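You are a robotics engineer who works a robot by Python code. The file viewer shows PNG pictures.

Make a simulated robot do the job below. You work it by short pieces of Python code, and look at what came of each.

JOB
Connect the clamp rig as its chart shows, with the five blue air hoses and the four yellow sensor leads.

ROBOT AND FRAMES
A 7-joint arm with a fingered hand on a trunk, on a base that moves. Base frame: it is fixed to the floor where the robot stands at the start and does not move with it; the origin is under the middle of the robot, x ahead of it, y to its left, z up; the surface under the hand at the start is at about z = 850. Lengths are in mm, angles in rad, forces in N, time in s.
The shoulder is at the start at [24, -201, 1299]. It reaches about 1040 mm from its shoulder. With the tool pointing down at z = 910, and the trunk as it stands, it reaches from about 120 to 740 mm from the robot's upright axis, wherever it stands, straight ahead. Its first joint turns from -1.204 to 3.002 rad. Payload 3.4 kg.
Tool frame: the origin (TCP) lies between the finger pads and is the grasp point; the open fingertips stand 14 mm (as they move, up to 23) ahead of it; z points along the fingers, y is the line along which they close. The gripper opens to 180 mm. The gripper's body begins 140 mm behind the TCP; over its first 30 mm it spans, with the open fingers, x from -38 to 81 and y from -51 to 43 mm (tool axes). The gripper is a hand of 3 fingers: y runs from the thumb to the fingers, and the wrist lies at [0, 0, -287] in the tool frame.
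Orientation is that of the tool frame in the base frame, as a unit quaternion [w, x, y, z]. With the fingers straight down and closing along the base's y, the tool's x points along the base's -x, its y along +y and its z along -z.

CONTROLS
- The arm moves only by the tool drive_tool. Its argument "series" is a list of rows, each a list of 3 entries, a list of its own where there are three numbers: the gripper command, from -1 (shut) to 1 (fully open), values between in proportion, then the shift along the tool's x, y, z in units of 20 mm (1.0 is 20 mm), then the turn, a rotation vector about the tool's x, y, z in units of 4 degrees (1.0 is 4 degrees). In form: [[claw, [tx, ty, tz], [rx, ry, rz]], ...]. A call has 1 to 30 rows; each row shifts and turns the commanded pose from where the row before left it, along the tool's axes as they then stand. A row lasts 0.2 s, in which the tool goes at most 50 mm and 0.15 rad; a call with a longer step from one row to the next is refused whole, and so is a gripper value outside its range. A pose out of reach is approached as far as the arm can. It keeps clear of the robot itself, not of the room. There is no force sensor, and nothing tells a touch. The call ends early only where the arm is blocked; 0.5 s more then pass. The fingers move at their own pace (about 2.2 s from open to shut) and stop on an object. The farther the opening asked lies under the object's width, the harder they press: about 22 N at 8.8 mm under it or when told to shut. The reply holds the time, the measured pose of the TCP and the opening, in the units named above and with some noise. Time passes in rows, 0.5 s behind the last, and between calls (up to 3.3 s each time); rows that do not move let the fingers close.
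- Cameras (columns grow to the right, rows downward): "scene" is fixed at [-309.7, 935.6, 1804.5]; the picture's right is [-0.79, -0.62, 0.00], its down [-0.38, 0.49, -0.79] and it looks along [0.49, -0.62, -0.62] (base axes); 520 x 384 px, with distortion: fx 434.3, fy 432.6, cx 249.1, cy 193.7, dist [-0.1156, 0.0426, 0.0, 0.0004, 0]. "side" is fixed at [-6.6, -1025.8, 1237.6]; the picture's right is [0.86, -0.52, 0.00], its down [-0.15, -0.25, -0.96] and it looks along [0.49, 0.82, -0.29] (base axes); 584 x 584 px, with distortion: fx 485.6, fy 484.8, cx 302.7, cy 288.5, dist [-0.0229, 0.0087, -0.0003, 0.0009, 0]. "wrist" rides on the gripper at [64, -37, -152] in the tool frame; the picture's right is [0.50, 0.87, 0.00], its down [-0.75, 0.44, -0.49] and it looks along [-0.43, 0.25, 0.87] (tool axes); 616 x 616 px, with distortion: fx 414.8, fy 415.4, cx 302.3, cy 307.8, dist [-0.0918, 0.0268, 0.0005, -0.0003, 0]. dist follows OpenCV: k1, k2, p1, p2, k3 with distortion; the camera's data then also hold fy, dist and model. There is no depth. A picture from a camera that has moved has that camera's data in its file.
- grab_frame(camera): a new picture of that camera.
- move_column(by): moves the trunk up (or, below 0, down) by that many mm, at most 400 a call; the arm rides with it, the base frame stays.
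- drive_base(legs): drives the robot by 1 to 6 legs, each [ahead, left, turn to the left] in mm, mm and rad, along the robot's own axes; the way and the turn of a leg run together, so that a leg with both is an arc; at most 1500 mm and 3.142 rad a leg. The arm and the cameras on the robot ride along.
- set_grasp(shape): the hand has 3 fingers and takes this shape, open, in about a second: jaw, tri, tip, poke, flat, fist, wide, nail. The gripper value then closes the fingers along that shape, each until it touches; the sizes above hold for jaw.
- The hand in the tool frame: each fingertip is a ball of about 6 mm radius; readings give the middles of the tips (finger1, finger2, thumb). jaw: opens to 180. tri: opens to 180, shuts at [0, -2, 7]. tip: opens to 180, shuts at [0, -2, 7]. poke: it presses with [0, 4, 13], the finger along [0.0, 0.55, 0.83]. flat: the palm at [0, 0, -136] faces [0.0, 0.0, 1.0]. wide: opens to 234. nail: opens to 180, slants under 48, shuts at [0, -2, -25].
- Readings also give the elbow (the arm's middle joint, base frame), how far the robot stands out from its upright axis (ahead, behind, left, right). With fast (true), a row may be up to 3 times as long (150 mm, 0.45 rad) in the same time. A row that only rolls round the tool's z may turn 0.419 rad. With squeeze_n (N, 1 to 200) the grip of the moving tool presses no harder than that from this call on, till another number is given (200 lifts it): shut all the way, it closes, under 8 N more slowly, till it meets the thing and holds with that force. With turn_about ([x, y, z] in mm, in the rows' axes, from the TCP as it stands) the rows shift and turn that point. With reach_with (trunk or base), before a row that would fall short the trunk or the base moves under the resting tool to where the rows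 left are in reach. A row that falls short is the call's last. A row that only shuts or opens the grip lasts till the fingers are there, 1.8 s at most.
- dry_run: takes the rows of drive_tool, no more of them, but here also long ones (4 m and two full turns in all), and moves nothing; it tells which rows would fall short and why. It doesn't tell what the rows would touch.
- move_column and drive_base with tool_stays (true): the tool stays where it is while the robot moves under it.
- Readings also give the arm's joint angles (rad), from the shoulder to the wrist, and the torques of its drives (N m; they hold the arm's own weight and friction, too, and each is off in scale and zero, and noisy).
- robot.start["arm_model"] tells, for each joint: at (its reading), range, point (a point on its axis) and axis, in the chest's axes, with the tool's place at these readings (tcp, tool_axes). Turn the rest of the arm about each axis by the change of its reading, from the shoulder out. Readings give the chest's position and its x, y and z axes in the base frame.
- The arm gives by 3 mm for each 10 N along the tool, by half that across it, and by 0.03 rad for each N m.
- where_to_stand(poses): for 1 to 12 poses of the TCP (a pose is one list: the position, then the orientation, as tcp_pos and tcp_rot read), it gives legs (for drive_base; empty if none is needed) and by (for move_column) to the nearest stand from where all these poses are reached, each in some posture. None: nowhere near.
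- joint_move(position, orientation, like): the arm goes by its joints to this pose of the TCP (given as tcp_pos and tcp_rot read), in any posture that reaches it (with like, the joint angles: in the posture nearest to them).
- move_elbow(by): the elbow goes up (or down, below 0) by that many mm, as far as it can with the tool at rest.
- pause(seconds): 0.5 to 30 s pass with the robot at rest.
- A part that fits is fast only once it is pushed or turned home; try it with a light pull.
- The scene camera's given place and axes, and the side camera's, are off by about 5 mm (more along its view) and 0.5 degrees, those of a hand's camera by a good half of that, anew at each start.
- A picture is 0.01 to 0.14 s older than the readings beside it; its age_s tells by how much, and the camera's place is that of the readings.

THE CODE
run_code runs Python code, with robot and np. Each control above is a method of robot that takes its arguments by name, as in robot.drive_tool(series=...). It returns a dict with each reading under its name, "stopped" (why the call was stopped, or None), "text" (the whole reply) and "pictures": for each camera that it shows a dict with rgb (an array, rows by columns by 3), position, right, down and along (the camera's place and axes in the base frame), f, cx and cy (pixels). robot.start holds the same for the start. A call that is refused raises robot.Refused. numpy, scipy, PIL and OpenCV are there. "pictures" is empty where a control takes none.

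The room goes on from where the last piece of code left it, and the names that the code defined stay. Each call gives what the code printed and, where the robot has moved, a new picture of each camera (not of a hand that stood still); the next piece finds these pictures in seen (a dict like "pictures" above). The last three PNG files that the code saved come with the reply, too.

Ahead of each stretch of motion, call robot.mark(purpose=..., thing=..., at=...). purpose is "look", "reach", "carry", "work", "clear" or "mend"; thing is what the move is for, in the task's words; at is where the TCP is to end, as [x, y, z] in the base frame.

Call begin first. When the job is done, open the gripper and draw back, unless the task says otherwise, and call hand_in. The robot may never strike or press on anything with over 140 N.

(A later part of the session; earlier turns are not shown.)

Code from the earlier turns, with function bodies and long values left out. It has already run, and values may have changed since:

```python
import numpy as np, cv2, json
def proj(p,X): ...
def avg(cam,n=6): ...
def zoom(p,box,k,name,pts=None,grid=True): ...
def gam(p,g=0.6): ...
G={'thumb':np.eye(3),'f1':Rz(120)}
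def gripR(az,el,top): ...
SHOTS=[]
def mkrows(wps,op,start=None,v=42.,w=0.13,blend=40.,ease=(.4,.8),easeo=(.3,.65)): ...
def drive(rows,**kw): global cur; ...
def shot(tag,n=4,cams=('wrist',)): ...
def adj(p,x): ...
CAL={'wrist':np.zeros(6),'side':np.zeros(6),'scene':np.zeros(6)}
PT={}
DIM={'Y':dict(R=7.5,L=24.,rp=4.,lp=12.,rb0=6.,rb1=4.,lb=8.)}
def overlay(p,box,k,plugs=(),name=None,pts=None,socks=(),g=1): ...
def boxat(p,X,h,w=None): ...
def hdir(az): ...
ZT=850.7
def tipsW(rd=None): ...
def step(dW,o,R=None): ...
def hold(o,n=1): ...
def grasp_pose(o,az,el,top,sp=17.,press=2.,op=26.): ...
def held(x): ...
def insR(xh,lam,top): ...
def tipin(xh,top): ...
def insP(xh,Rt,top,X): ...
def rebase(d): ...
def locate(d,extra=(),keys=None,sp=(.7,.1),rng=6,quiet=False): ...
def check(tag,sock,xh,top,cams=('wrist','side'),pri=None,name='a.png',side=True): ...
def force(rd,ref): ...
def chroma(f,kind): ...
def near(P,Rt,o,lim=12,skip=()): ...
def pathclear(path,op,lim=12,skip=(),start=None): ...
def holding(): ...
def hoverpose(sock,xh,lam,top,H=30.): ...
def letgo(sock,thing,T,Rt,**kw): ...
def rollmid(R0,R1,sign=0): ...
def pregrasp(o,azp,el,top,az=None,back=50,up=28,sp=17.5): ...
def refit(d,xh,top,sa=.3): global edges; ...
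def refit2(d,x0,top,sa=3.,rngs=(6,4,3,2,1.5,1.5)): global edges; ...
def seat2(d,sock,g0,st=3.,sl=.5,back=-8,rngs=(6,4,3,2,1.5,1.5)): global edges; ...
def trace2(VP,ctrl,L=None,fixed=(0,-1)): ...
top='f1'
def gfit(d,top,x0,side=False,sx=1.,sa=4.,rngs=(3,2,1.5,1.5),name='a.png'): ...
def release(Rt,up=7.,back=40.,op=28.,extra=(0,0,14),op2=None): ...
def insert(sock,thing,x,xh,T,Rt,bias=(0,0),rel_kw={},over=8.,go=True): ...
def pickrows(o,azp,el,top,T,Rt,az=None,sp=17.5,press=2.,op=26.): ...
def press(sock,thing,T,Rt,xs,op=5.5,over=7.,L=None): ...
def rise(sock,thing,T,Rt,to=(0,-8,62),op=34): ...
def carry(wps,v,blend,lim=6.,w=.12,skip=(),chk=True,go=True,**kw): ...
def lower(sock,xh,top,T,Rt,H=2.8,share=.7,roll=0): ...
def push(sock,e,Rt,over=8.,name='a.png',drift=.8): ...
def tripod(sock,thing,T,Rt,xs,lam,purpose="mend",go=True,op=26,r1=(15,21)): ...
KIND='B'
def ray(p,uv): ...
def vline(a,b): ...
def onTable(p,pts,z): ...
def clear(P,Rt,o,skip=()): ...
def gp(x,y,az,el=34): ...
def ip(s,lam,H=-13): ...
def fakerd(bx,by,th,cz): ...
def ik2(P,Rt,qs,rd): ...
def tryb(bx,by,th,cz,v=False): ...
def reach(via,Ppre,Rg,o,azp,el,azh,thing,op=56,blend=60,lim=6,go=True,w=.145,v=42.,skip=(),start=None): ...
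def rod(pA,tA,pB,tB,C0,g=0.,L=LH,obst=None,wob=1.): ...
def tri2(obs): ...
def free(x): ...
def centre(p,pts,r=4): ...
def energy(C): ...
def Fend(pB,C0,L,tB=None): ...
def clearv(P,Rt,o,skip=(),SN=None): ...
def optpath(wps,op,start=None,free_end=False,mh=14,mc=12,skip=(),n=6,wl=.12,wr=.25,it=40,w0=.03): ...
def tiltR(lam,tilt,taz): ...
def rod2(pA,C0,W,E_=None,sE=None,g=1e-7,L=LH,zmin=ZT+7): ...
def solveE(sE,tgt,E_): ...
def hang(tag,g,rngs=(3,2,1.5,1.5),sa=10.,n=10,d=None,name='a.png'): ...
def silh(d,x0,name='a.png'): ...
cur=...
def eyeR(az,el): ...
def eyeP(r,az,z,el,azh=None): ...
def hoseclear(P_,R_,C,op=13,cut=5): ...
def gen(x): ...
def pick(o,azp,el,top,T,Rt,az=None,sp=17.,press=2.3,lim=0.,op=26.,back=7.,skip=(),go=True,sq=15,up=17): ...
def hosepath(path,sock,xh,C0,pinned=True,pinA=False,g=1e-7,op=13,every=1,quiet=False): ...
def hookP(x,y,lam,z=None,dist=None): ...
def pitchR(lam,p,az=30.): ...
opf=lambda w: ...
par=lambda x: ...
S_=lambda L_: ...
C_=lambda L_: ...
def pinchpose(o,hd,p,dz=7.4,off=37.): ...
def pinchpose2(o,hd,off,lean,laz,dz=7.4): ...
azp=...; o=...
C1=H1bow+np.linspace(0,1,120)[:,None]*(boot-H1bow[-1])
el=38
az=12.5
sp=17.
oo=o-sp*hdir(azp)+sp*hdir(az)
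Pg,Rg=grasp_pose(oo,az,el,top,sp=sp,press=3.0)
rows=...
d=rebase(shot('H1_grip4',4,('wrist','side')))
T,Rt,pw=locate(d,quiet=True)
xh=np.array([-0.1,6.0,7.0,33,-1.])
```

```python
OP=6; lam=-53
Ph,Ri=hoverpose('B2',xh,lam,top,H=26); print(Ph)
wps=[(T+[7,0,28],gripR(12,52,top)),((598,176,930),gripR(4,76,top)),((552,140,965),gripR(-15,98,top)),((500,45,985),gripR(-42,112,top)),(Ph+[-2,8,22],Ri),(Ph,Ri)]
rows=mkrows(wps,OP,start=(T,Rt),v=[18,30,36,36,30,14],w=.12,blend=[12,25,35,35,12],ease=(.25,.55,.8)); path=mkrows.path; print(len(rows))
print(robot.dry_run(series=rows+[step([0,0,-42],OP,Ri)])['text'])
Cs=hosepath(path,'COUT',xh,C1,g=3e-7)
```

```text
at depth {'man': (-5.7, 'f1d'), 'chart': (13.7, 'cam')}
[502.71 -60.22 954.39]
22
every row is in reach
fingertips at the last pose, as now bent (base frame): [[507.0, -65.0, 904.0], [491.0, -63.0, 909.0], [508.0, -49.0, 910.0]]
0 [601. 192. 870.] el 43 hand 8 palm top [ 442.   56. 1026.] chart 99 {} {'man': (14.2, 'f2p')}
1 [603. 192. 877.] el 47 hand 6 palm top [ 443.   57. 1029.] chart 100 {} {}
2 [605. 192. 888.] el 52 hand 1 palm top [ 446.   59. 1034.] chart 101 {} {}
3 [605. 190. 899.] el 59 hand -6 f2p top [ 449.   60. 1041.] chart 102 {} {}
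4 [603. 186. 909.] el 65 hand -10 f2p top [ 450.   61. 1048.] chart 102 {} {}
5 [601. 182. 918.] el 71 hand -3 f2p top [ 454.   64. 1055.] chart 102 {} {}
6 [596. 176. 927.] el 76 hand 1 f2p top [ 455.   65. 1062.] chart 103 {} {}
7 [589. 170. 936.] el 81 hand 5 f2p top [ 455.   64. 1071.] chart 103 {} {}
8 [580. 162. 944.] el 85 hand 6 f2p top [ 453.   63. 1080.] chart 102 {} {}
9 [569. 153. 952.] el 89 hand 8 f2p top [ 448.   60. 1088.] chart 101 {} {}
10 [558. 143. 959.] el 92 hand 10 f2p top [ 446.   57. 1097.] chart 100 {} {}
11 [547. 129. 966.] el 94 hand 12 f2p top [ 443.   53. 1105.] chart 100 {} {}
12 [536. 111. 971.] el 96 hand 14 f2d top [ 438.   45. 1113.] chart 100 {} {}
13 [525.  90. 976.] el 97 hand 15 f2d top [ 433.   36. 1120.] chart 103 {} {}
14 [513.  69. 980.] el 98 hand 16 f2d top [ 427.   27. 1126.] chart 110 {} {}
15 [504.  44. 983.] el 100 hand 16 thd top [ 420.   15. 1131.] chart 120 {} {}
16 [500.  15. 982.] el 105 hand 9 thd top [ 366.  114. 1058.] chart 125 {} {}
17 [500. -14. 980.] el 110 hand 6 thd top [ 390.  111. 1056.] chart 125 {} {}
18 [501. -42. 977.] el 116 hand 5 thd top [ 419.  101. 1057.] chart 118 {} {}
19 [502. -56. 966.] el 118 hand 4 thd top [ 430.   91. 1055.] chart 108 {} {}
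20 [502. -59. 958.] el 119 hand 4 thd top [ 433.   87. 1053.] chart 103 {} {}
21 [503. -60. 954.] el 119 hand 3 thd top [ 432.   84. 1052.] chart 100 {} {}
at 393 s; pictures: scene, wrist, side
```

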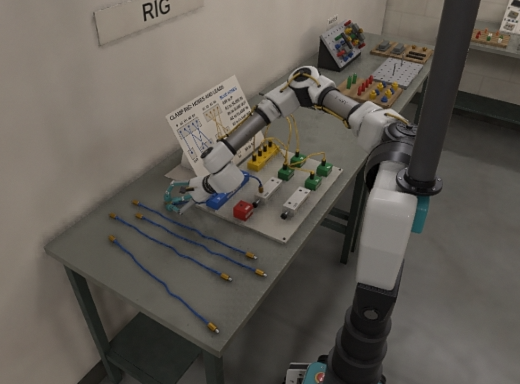

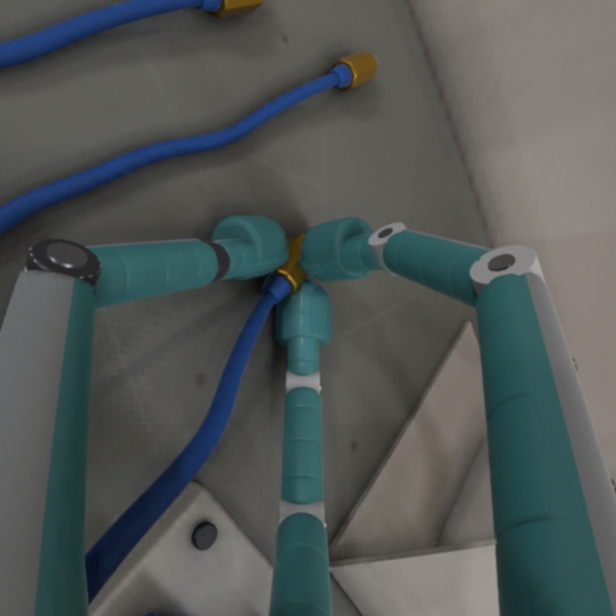

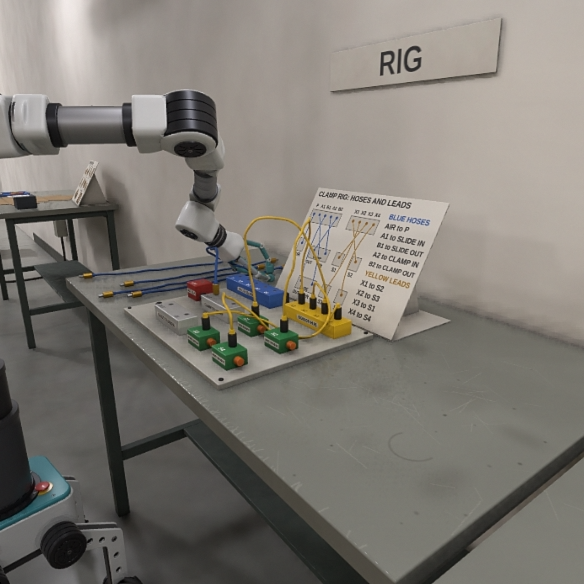

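```python
robot.mark(purpose="carry",thing="free plug of the blue hose from CLAMP OUT to B2",at=Ph.tolist())
print(pathclear(path,13,20,skip=('table',)))
drive(rows[:3]); pk=avg('wrist',1)[0]; c_=chroma(pk['rgb'][268:280,282:296].astype(float),KIND).mean(); print('held',round(holding(),1),round(c_),cur['opening'])
if holding()>18 and cur['opening']>14:
    drive(rows[3:]+hold(OP,1))
    d,T,Rt,x=check('B2_hover3','B2',xh,top,cams=('wrist','side','scene'),pri=xh)
```

```text
{'man': (11.7, 'f2p', 0), 'plate': (19.8, 'f2m', 0)}
t 394.3 stopped None tcp [606.2, 191.3, 884.4] [0.054, 0.872, 0.338, 0.35] open 18.6 tips [[4.7, 2.6, 3.8], [-10.2, 6.9, 6.2], [0.0, -13.9, 6.8]]
   q [1.737, 0.695, -2.126, 1.567, -2.26, 0.77, -0.73] tq [23.64, -0.06, 9.37, 0.34, 0.05, -0.31, 0.13] elbow [286.3, -115.6, 1300.7] chest [-140.4, 204.4, 1271.1]
held 23.2 -48 18.6
t 399.0 stopped None tcp [508.3, -60.0, 952.6] [-0.18, 0.94, -0.192, -0.219] open 18.5 tips [[5.9, 2.2, 4.7], [-11.5, 6.5, 5.5], [0.0, -13.9, 6.8]]
   q [1.646, 0.946, -2.039, 0.716, -0.791, 1.689, -1.215] tq [21.03, -1.14, 6.62, -1.55, 1.07, 0.32, 0.04] elbow [246.5, -199.7, 1251.0] chest [-138.9, 202.1, 1258.1]
locate ['SIN', 'P', 'A1'] shift [-1.08 -0.4  -0.17] turn [-0.05  0.01  0.02] res [[-0.1, -0.0], [-0.0, -0.0], [0.1, 0.1]]
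fit [-0.42  7.04  7.18 29.49 -0.87] n [67] med 0.24 sd [0.23 0.23 0.68 1.2  0.48]
tip g [-0.86 -7.24 32.42] tip - B2 [ 1.58  2.21 24.51] axis [-2.33  2.47]
at 399 s; pictures: scene, wrist, side, a.png
```

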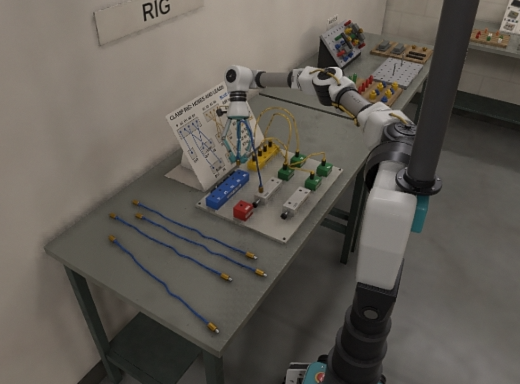

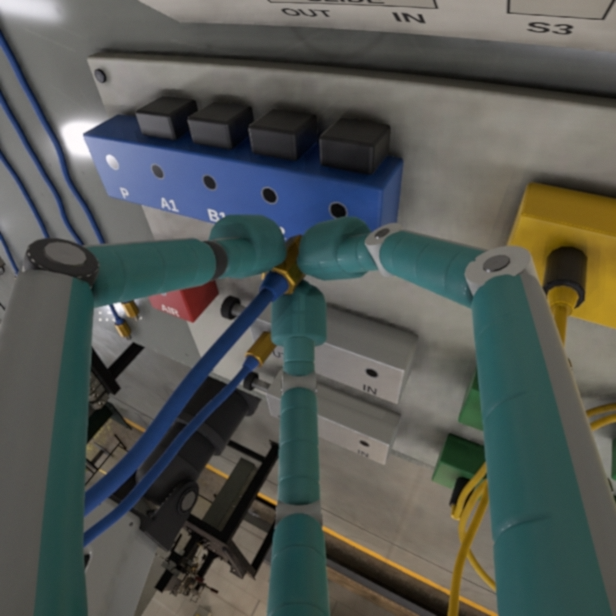

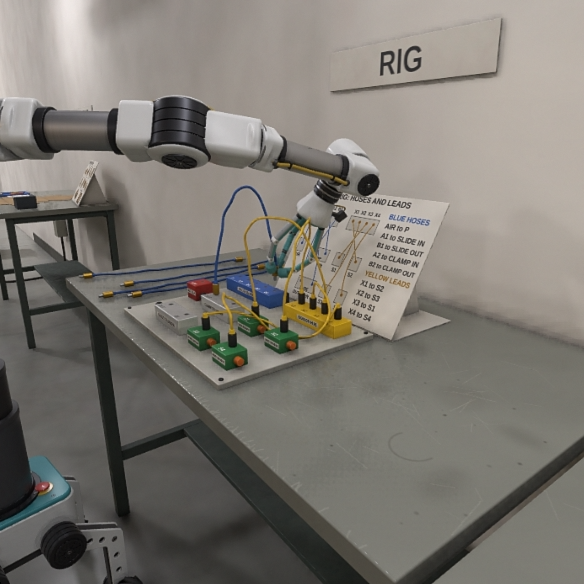

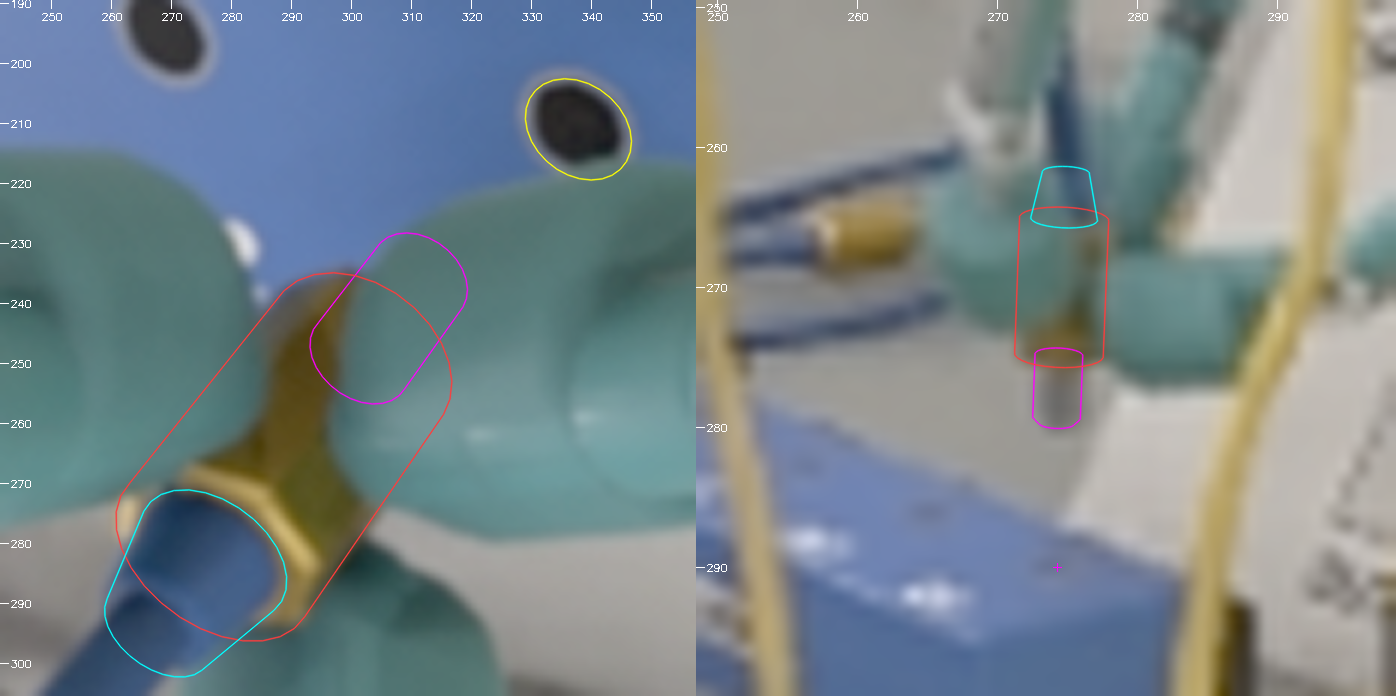

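```python
x2=gfit(d,top,x,side=True,sx=1,sa=4,rngs=(2,1.5,1.5,1.2)); o_,t_=held(x2); ow=T+Rt@G[top]@o_; tw=Rt@G[top]@t_; print('tip-B2',ow+12*tw-PT['B2'],np.degrees(tw[:2]))
dd=avg('scene',16)[0]; pc=adj(dd,CAL['scene'])
overlay(pc,boxat(pc,ow-[0,0,10],22),20,[(ow,tw,DIM[KIND])],'b.png',g=.6,pts=proj(pc,PT['B2']))
zoom(gam(pc,.7),(205,100,285,200),10,'c.png');
```

```text
fit [-0.47  6.97  7.01 29.56 -0.88] n [67, 9] med 0.14 sd [0.24 0.22 0.69 1.04 0.46]
   s -12.5 side -0.2 up 12.6 dist 12.6
   s -18.4 side -11.9 up 0.3 dist 11.9
   s -17.0 side 11.5 up 0.7 dist 11.6
tip [-0.92 -7.33 32.23]
tip-B2 [ 1.74  2.1  24.62] [-2.28  2.43]
at 399 s; pictures: a.png, b.png, c.png
```

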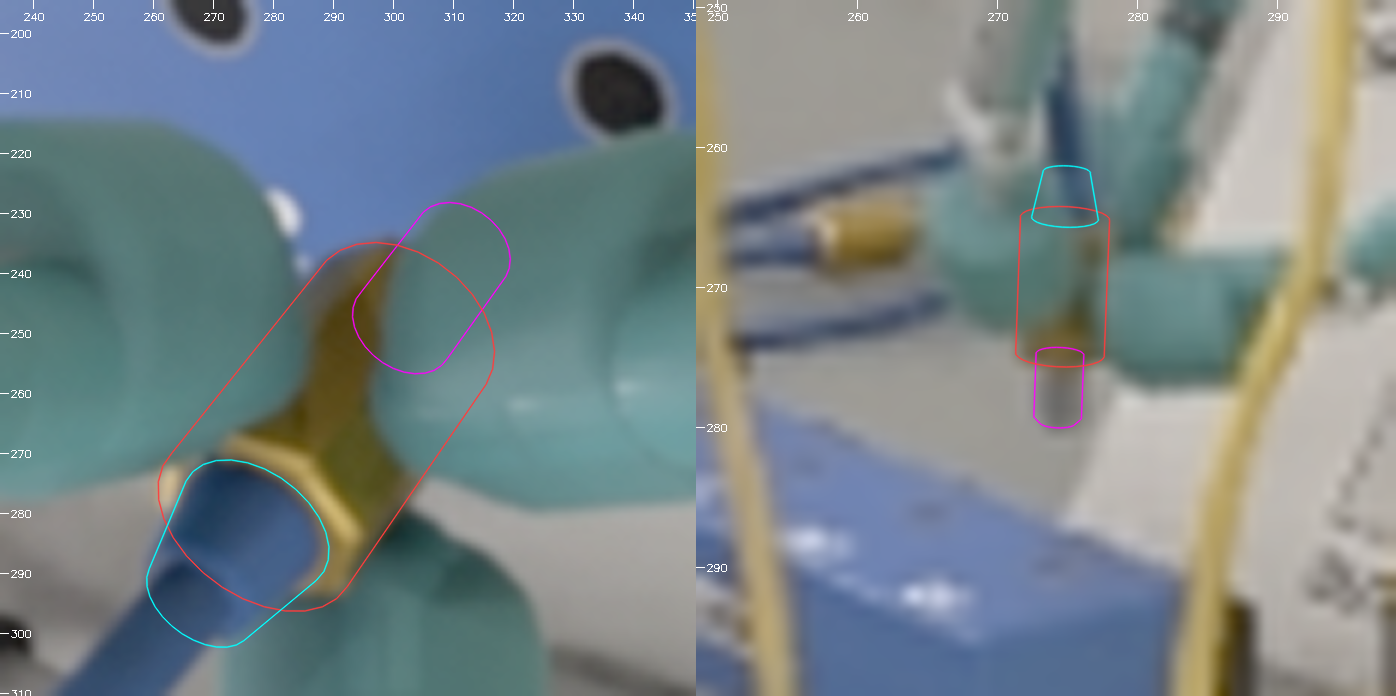

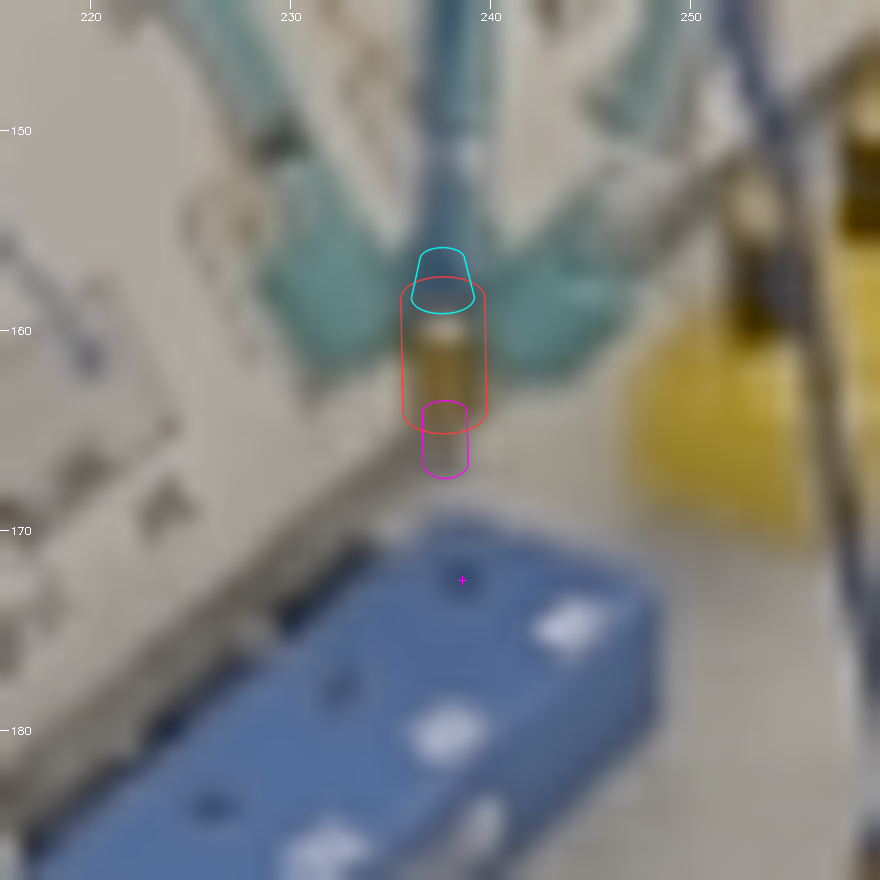

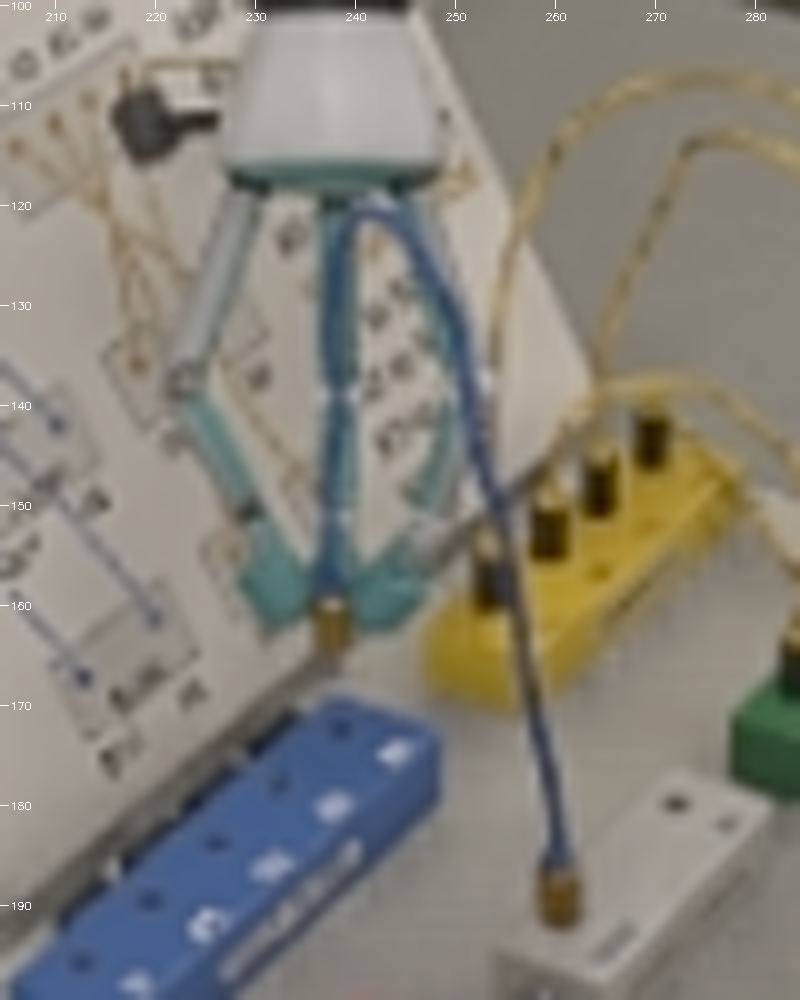

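```python
xh=x2; lower('B2',xh,top,T,Rt,share=.85,H=3.)
d,T,Rt,x=check('B2_low3','B2',xh,top,cams=('wrist','side','scene'),pri=xh)
x2=gfit(d,top,(x+xh)/2,side=True,sx=1,sa=4,rngs=(2,1.5,1.5,1.2),name='b.png'); o_,t_=held(x2); ow=T+Rt@G[top]@o_; tw=Rt@G[top]@t_; print('tip-B2',ow+12*tw-PT['B2'],np.degrees(tw[:2]))
pc=adj(avg('scene',16)[0],CAL['scene']); overlay(pc,boxat(pc,ow,18),22,[(ow,tw,DIM[KIND])],'c.png',g=.6,pts=proj(pc,PT['B2']));
```

```text
at depth {'man': (-1.3, 'f1d')}
t 400.2 stopped None tcp [504.2, -61.9, 931.7] [-0.168, 0.946, -0.192, -0.201] open 18.5 tips [[5.9, 2.2, 4.7], [-11.5, 6.5, 5.5], [0.0, -13.9, 6.8]]
   q [1.641, 0.981, -2.037, 0.796, -0.833, 1.611, -1.194] tq [21.4, 0.13, 7.62, -1.12, 0.91, 0.13, 0.16] elbow [238.5, -209.6, 1250.1] chest [-139.0, 202.1, 1258.1]
locate ['SIN', 'SOUT', 'AIR', 'P', 'A1', 'B1'] shift [-0.56 -0.81 -0.14] turn [-0.11  0.03  0.01] res [[-0.0, -0.0], [-0.0, -0.1], [-0.1, 0.3], [0.2, 0.0], [-0.0, -0.2], [0.0, -0.0]]
fit [-0.47  6.93  7.01 29.27 -0.72] n [66] med 0.27 sd [0.23 0.23 0.68 1.18 0.49]
tip g [-0.84 -7.25 32.31] tip - B2 [-1.24 -1.44  3.56] axis [-0.77  0.77]
fit [-0.51  6.91  6.86 29.22 -0.7 ] n [64, 11] med 0.16 sd [0.23 0.23 0.67 1.13 0.47]
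   s -12.5 side -0.2 up 12.5 dist 12.5
   s -18.2 side -11.9 up 0.2 dist 11.9
   s -16.9 side 11.5 up 0.6 dist 11.5
tip [-0.86 -7.25 32.17]
tip-B2 [-1.18 -1.48  3.68] [-0.81  0.8 ]
at 400 s; pictures: scene, wrist, side, a.png, b.png, c.png
```

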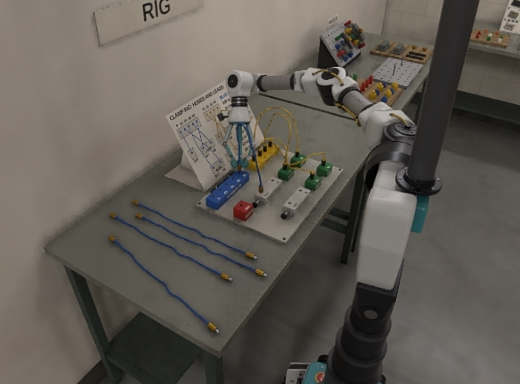

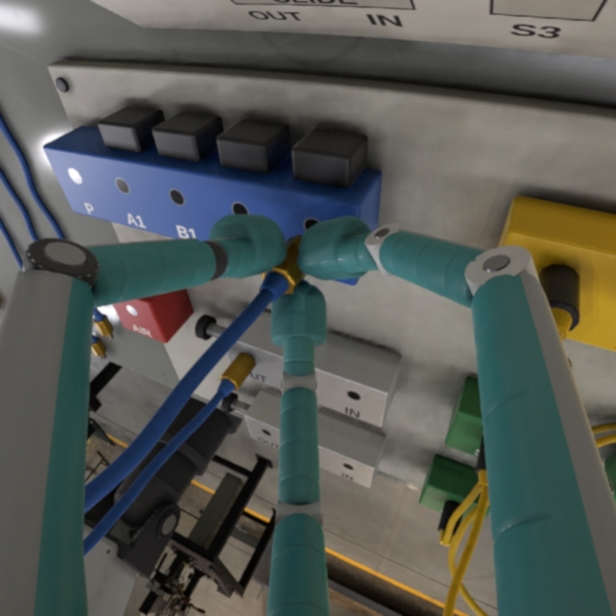

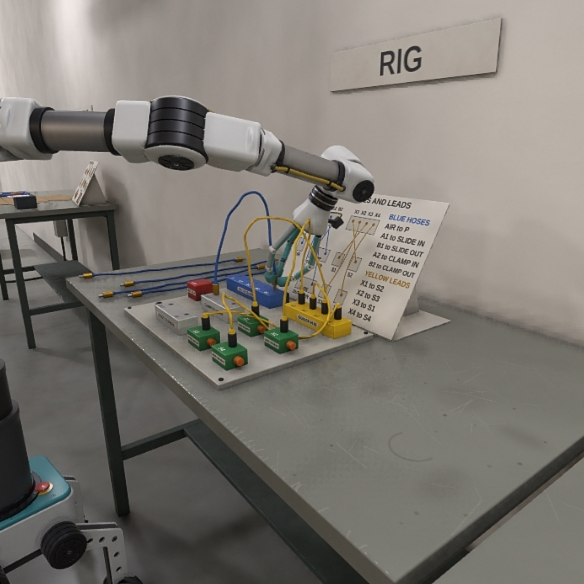

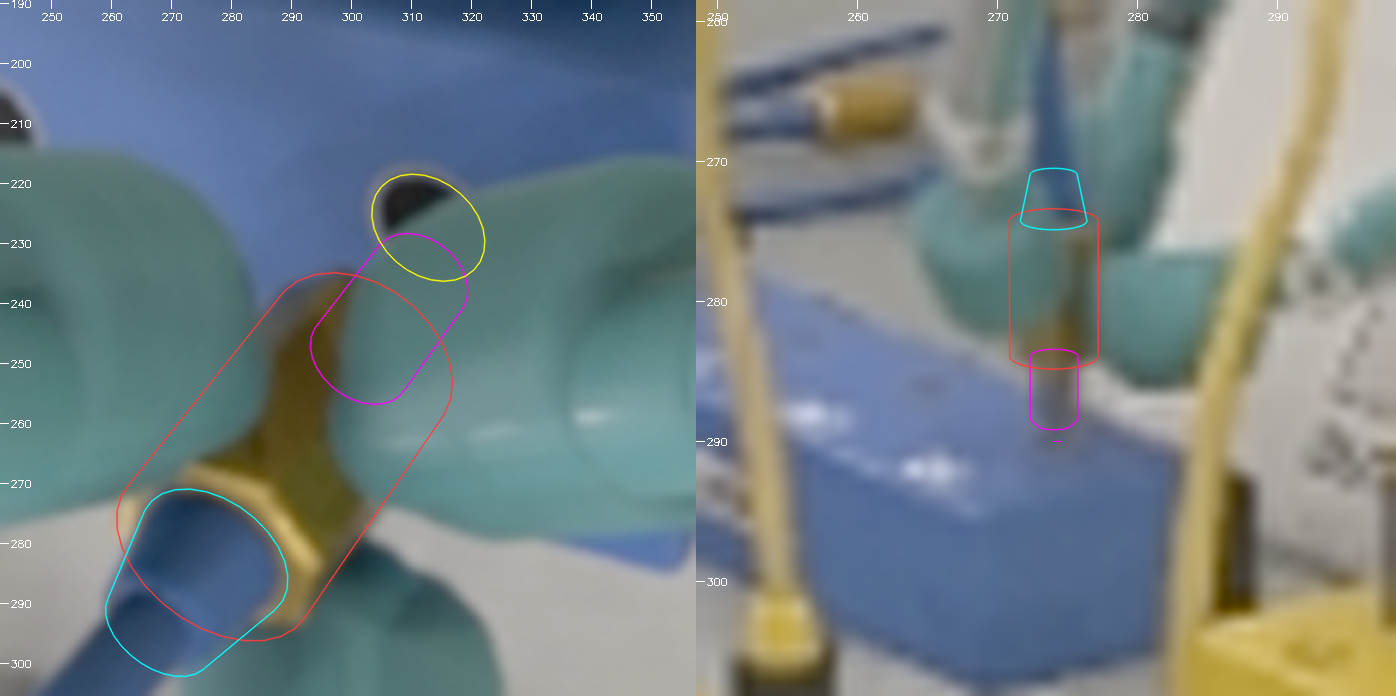

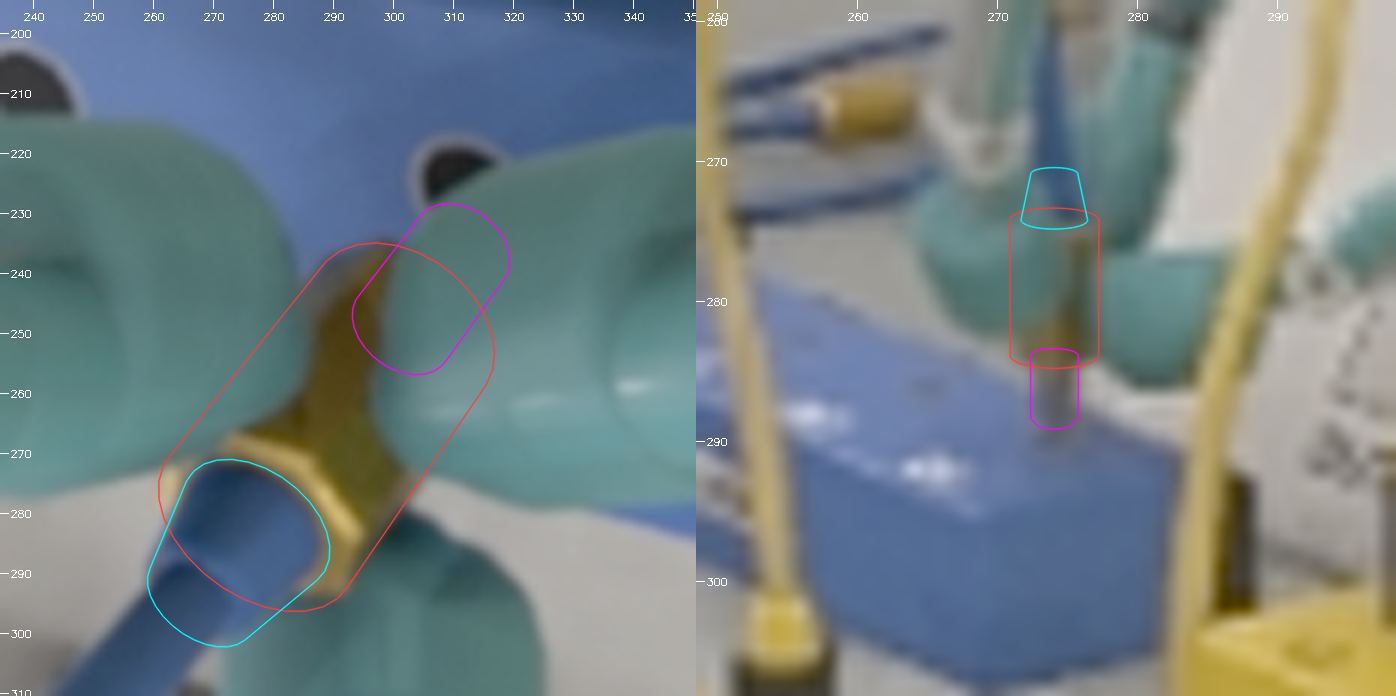

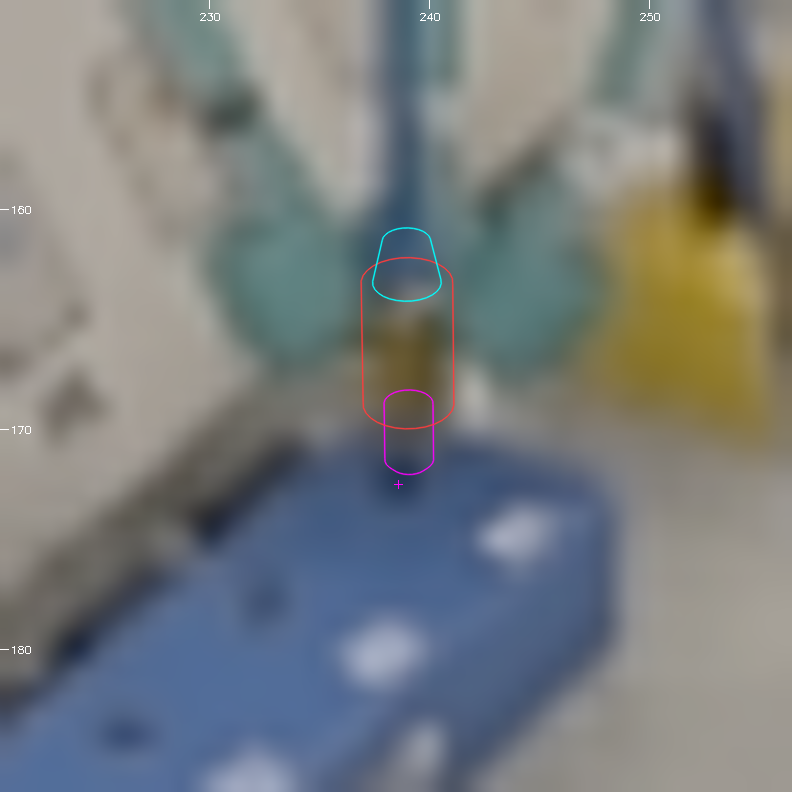

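```python
xh=(x+x2)/2
def where(tag,sock,xh,name='a.png',n=4):
    d=rebase(shot(tag,n,('wrist','side'))); T,Rt,pc=locate(d,quiet=True)
    x=gfit(d,top,xh,side=True,sx=.6,sa=3,rngs=(2,1.5,1.5,1.2),name=name); e=T+Rt@tipin(x,top)-PT[sock]; e0=T+Rt@tipin(xh,top)-PT[sock]
    print('tip -',sock,e,'(by the old fit',e0,') axis',np.degrees(Rt@G[top]@held(x)[1])[:2]); return d,T,Rt,x,e
e=T+Rt@tipin(xh,top)-PT['B2']
robot.mark(purpose="work",thing="push the blue hose's plug into B2",at=(T-e-[0,0,12]).tolist())
drive([step([-e[0],-e[1],-(e[2]-1.1)],OP,Rt),step([0,0,0],OP,Rt)])
d,T,Rt,x,e=where('B2_l1','B2',xh)
```

```text
t 401.0 stopped None tcp [502.9, -61.1, 929.5] [-0.168, 0.946, -0.192, -0.2] open 18.5 tips [[5.9, 2.2, 4.7], [-11.5, 6.5, 5.5], [0.0, -13.9, 6.8]]
   q [1.635, 0.976, -2.035, 0.794, -0.831, 1.606, -1.196] tq [20.81, -0.14, 7.39, -1.07, 0.97, 0.13, 0.12] elbow [238.8, -213.1, 1248.3] chest [-139.0, 202.1, 1258.1]
fit [-0.54  6.88  6.83 29.35 -0.72] n [67, 13] med 0.17 sd [0.22 0.21 0.64 0.97 0.46]
   s -12.4 side -0.2 up 12.5 dist 12.5
   s -18.2 side -11.9 up 0.2 dist 11.9
   s -16.9 side 11.5 up 0.6 dist 11.5
tip [-0.9  -7.33 32.1 ]
tip - B2 [0.17 0.37 1.01] (by the old fit [0.05 0.45 0.93] ) axis [-0.57  0.7 ]
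at 401 s; pictures: scene, wrist, side, a.png
```

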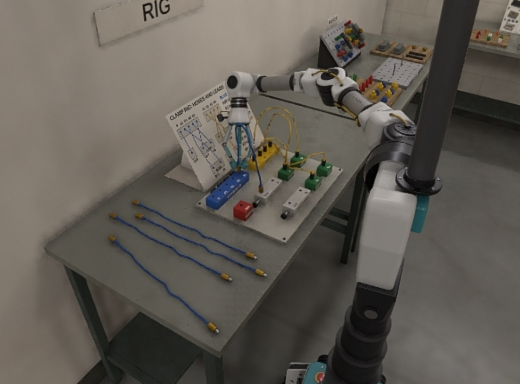

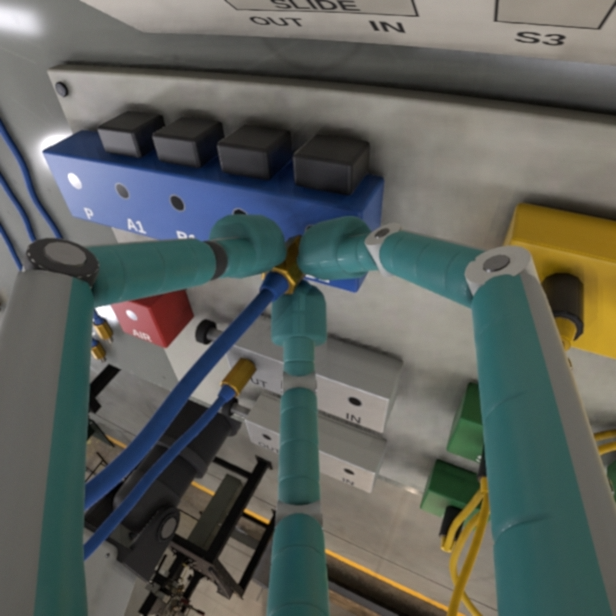

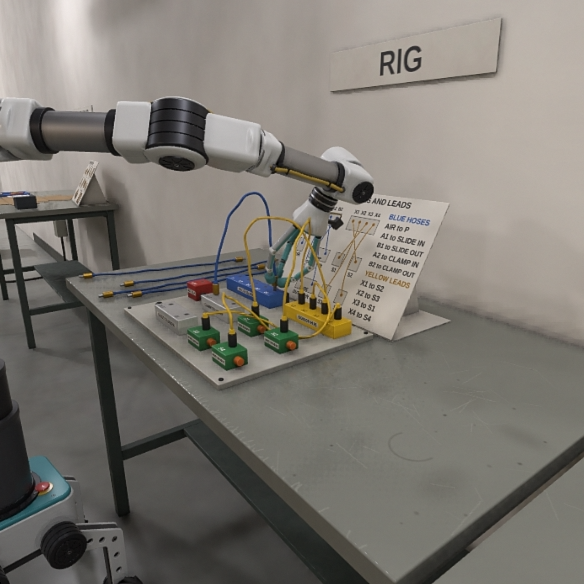

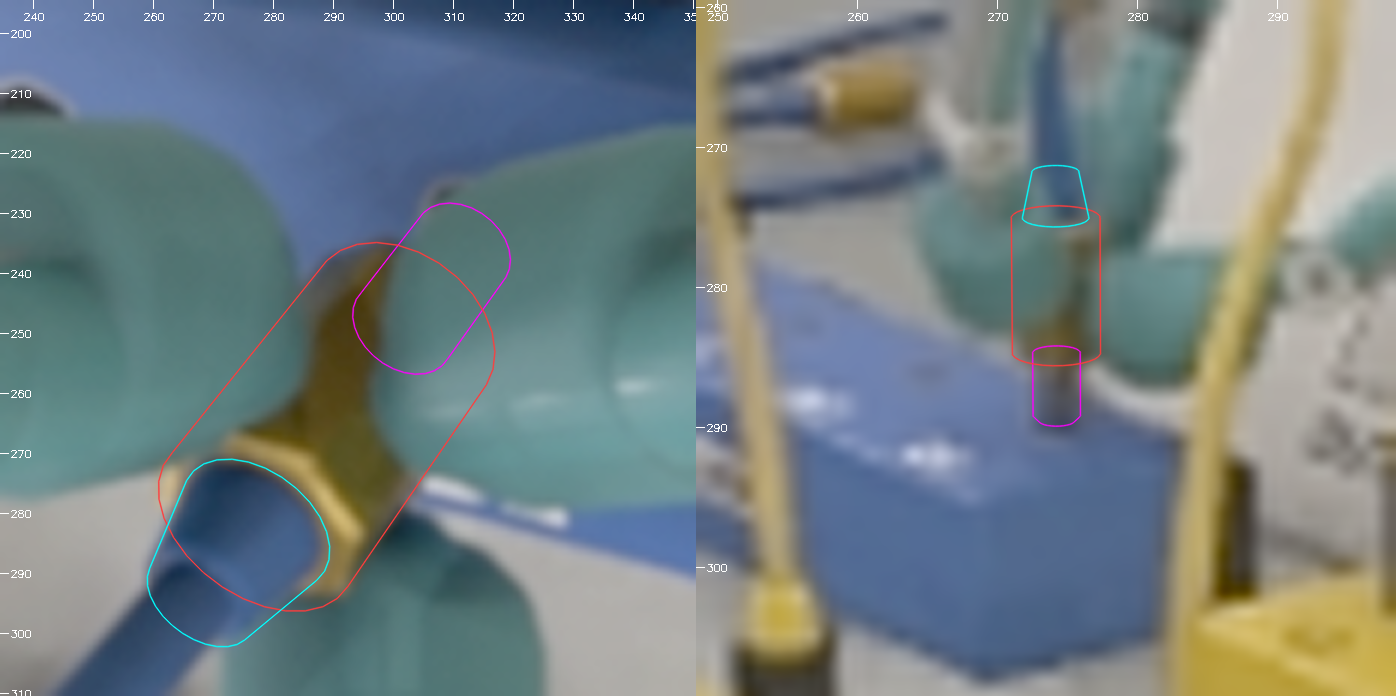

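```python
ref=dict(cur)
drive([step([-.1,-.25,-1.5],OP,Rt),step([0,0,-1.5],OP,Rt),step([0,0,-1.],OP,Rt)])
d,T,Rt,x,e=where('B2_l2','B2',xh); print(force(cur,ref))
```

```text
t 401.8 stopped None tcp [503.1, -60.7, 925.7] [-0.168, 0.946, -0.192, -0.2] open 18.5 tips [[5.9, 2.2, 4.7], [-11.5, 6.5, 5.5], [0.0, -13.9, 6.8]]
   q [1.628, 0.974, -2.035, 0.791, -0.829, 1.602, -1.199] tq [19.58, -0.43, 6.81, -1.52, 0.8, 0.01, 0.06] elbow [241.7, -204.1, 1248.4] chest [-139.1, 202.2, 1258.2]
fit [-0.49  7.05  6.94 29.7  -0.58] n [67, 9] med 0.17 sd [0.24 0.22 0.68 1.01 0.47]
   s -12.4 side -0.2 up 12.6 dist 12.6
   s -18.2 side -11.9 up 0.4 dist 11.9
   s -17.0 side 11.5 up 0.8 dist 11.5
tip [-0.78 -7.32 32.13]
tip - B2 [-0.16  0.58 -2.  ] (by the old fit [-0.18  0.71 -2.06] ) axis [-0.48  0.37]
[-0.11  0.08  1.29]
at 402 s; pictures: scene, wrist, side, a.png
```

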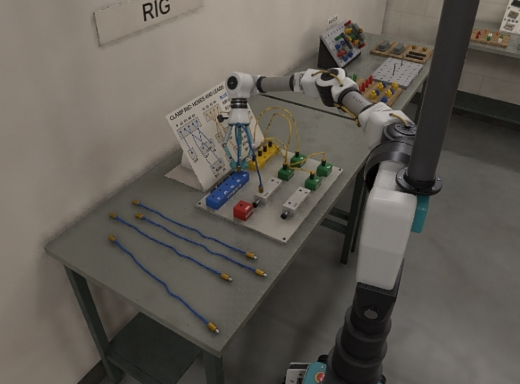

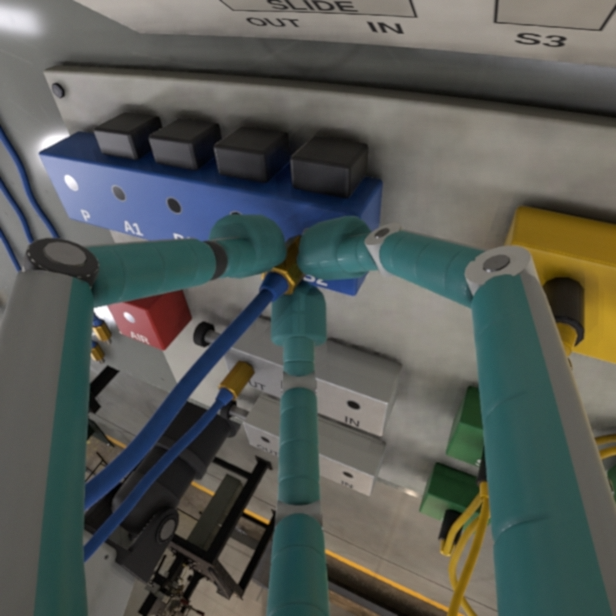

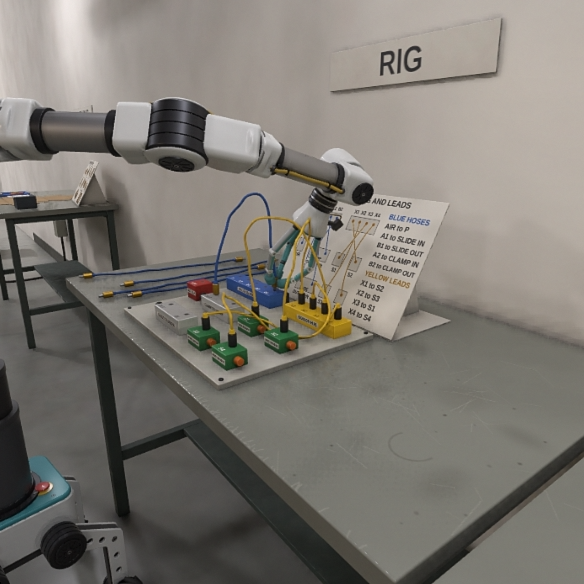

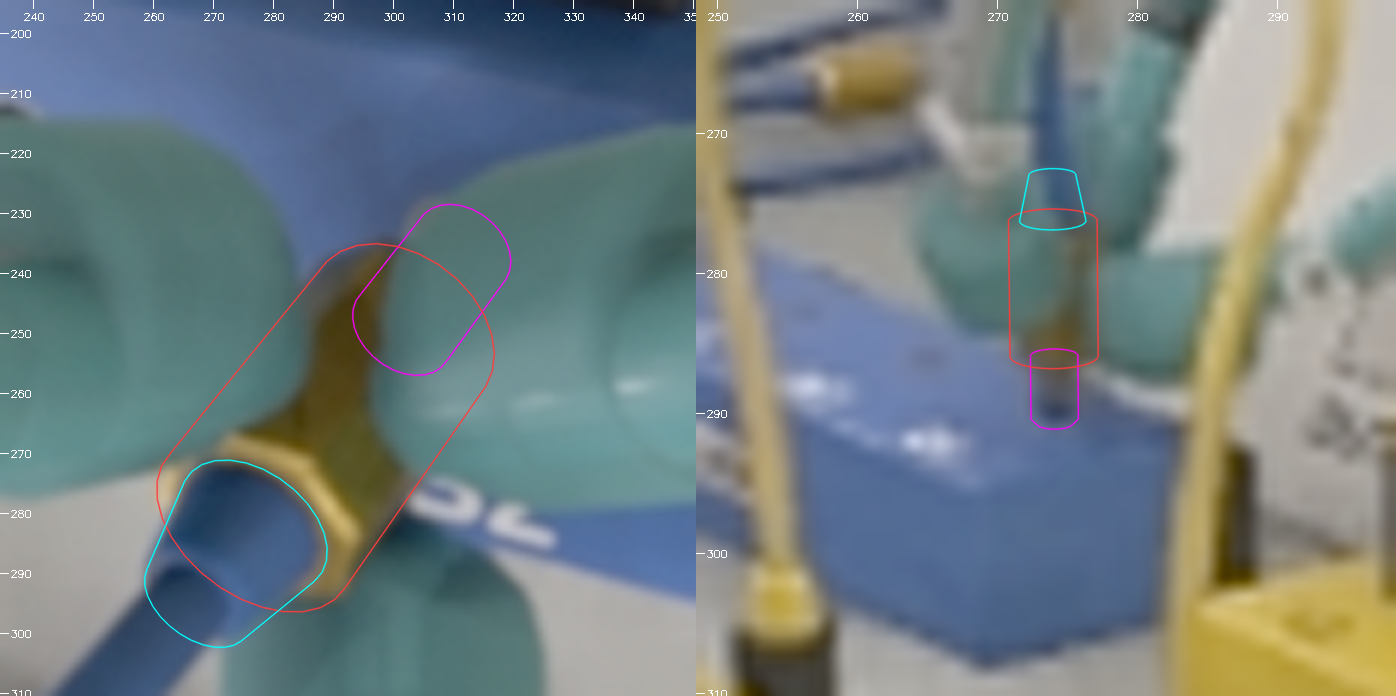

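```python
drive([step([.1,-.3,-1.5],OP,Rt),step([0,0,-1.5],OP,Rt),step([0,0,-1.],OP,Rt)])
d,T,Rt,x,e=where('B2_l3','B2',xh); print(force(cur,ref))
```

```text
t 402.9 stopped None tcp [504.0, -60.6, 922.9] [-0.168, 0.946, -0.192, -0.2] open 20.6 tips [[4.3, 1.7, 3.1], [-11.5, 6.2, 4.8], [0.1, -13.0, 4.6]]
   q [1.618, 0.97, -2.033, 0.78, -0.826, 1.6, -1.206] tq [17.66, -0.54, 5.63, -0.95, 0.24, -0.27, 0.08] elbow [239.7, -208.6, 1244.4] chest [-140.1, 202.6, 1255.9]
fit [-0.28  7.87  6.68 29.11 -0.55] n [61, 8] med 0.17 sd [0.25 0.26 0.7  1.34 0.51]
   s -14.1 side -0.3 up 12.6 dist 12.6
   s -18.3 side -11.5 up 1.2 dist 11.5
   s -18.0 side 10.9 up 2.9 dist 11.3
tip [-0.56 -6.24 32.02]
tip - B2 [-0.52  0.85 -4.57] (by the old fit [ 0.17  0.42 -5.28] ) axis [-0.86  0.87]
[ 0.25 -0.4   5.16]
at 403 s; pictures: scene, wrist, side, a.png
```

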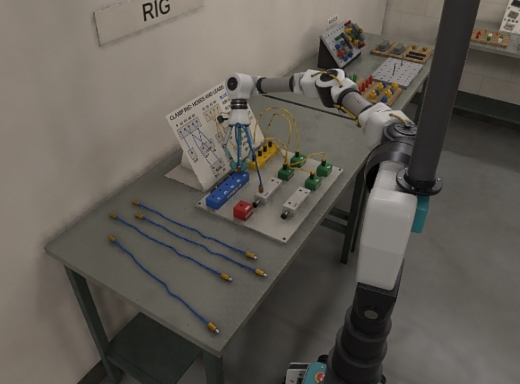

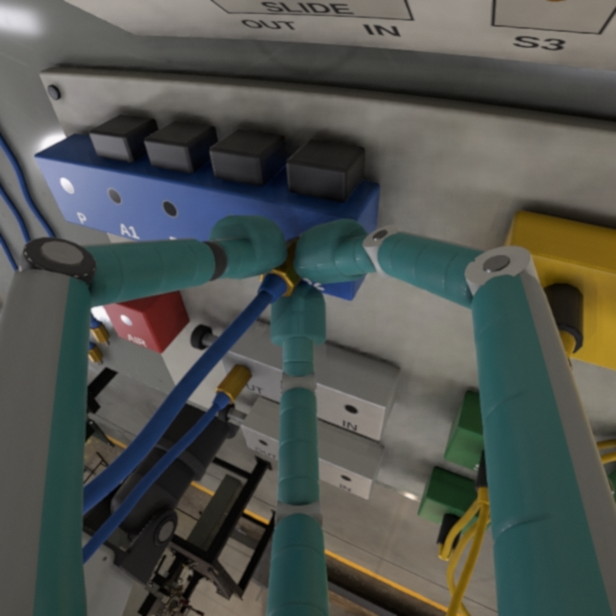

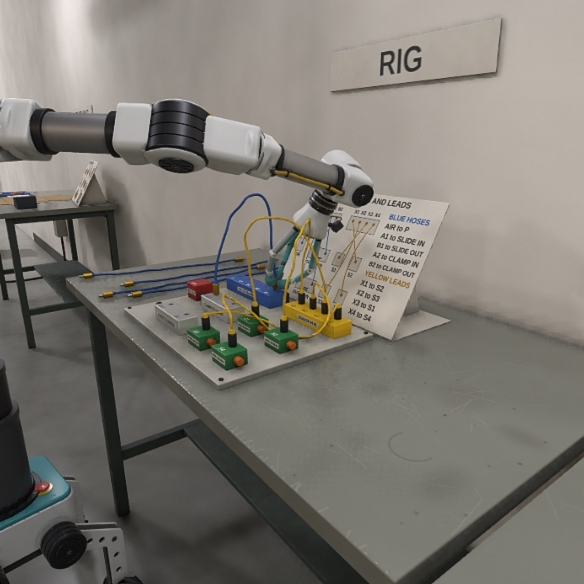

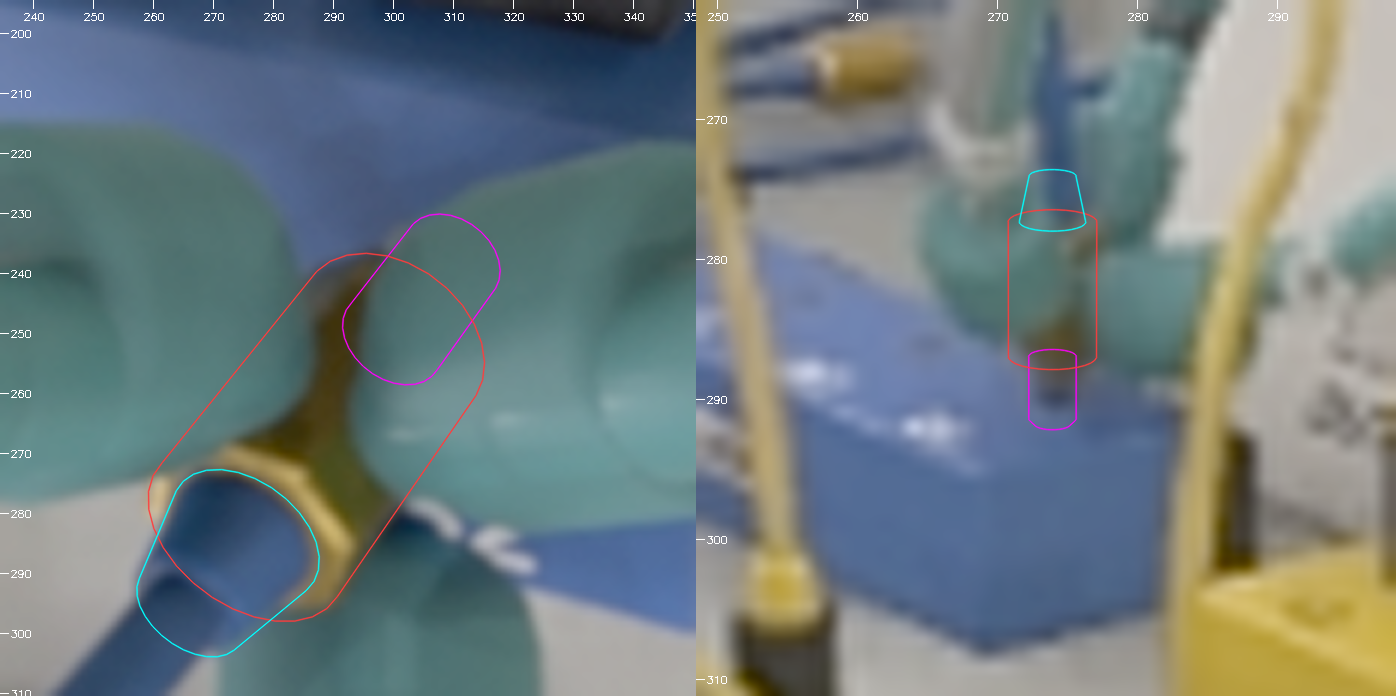

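```python
def tipsat(P_,R_,op):
    r_=op/2+6; return np.array([[.866*r_,r_/2,7],[-.866*r_,r_/2,7],[0,-r_,7]])@R_.T+P_
def cradle_rows(sock,gap,T,Rt,lam,tilt=18.,op=24.,s=16.5,relax=1.,dxy=(0,0)):
    Rc=gripR(lam,90+tilt,top); c=PT[sock]+[dxy[0],dxy[1],gap+s]; Pc=c-Rc@[0,0,6.]
    rows=[step([0,0,relax],OP,Rt),step([0,0,0],op,Rt)]+mkrows([(Pc,Rc)],op,start=(T,Rt),v=6,w=.08,ease=(.6,),easeo=(.5,))
    print(len(rows),'tips from the axis',[np.linalg.norm((tipsat(P_,R_,op)-PT[sock])[:,:2],axis=1).round(1).tolist() for P_,R_ in mkrows.path],'heights over the shoulder',(tipsat(Pc,Rc,13)[:,2]-PT[sock][2]-gap).round(1))
    print('at depth',near(Pc-[0,0,gap+1],Rc,13,16)); return rows,Pc,Rc
rows,Pc,Rc=cradle_rows('B2',7.3,T,Rt,lam); print(robot.dry_run(series=rows+[step([0,0,-15],6,Rc)])['text'])
```

```text
6 tips from the axis [[20.9, 15.9, 15.8], [19.3, 16.5, 16.5], [17.7, 17.4, 17.4], [16.8, 17.9, 17.9]] heights over the shoulder [11.7 17.5 17.5]
at depth {'man': (4.1, 'f1d')}
every row is in reach
fingertips at the last pose, as now bent (base frame): [[501.0, -57.0, 907.0], [485.0, -55.0, 908.0], [503.0, -42.0, 908.0]]
at 403 s; pictures: scene, wrist, side
```

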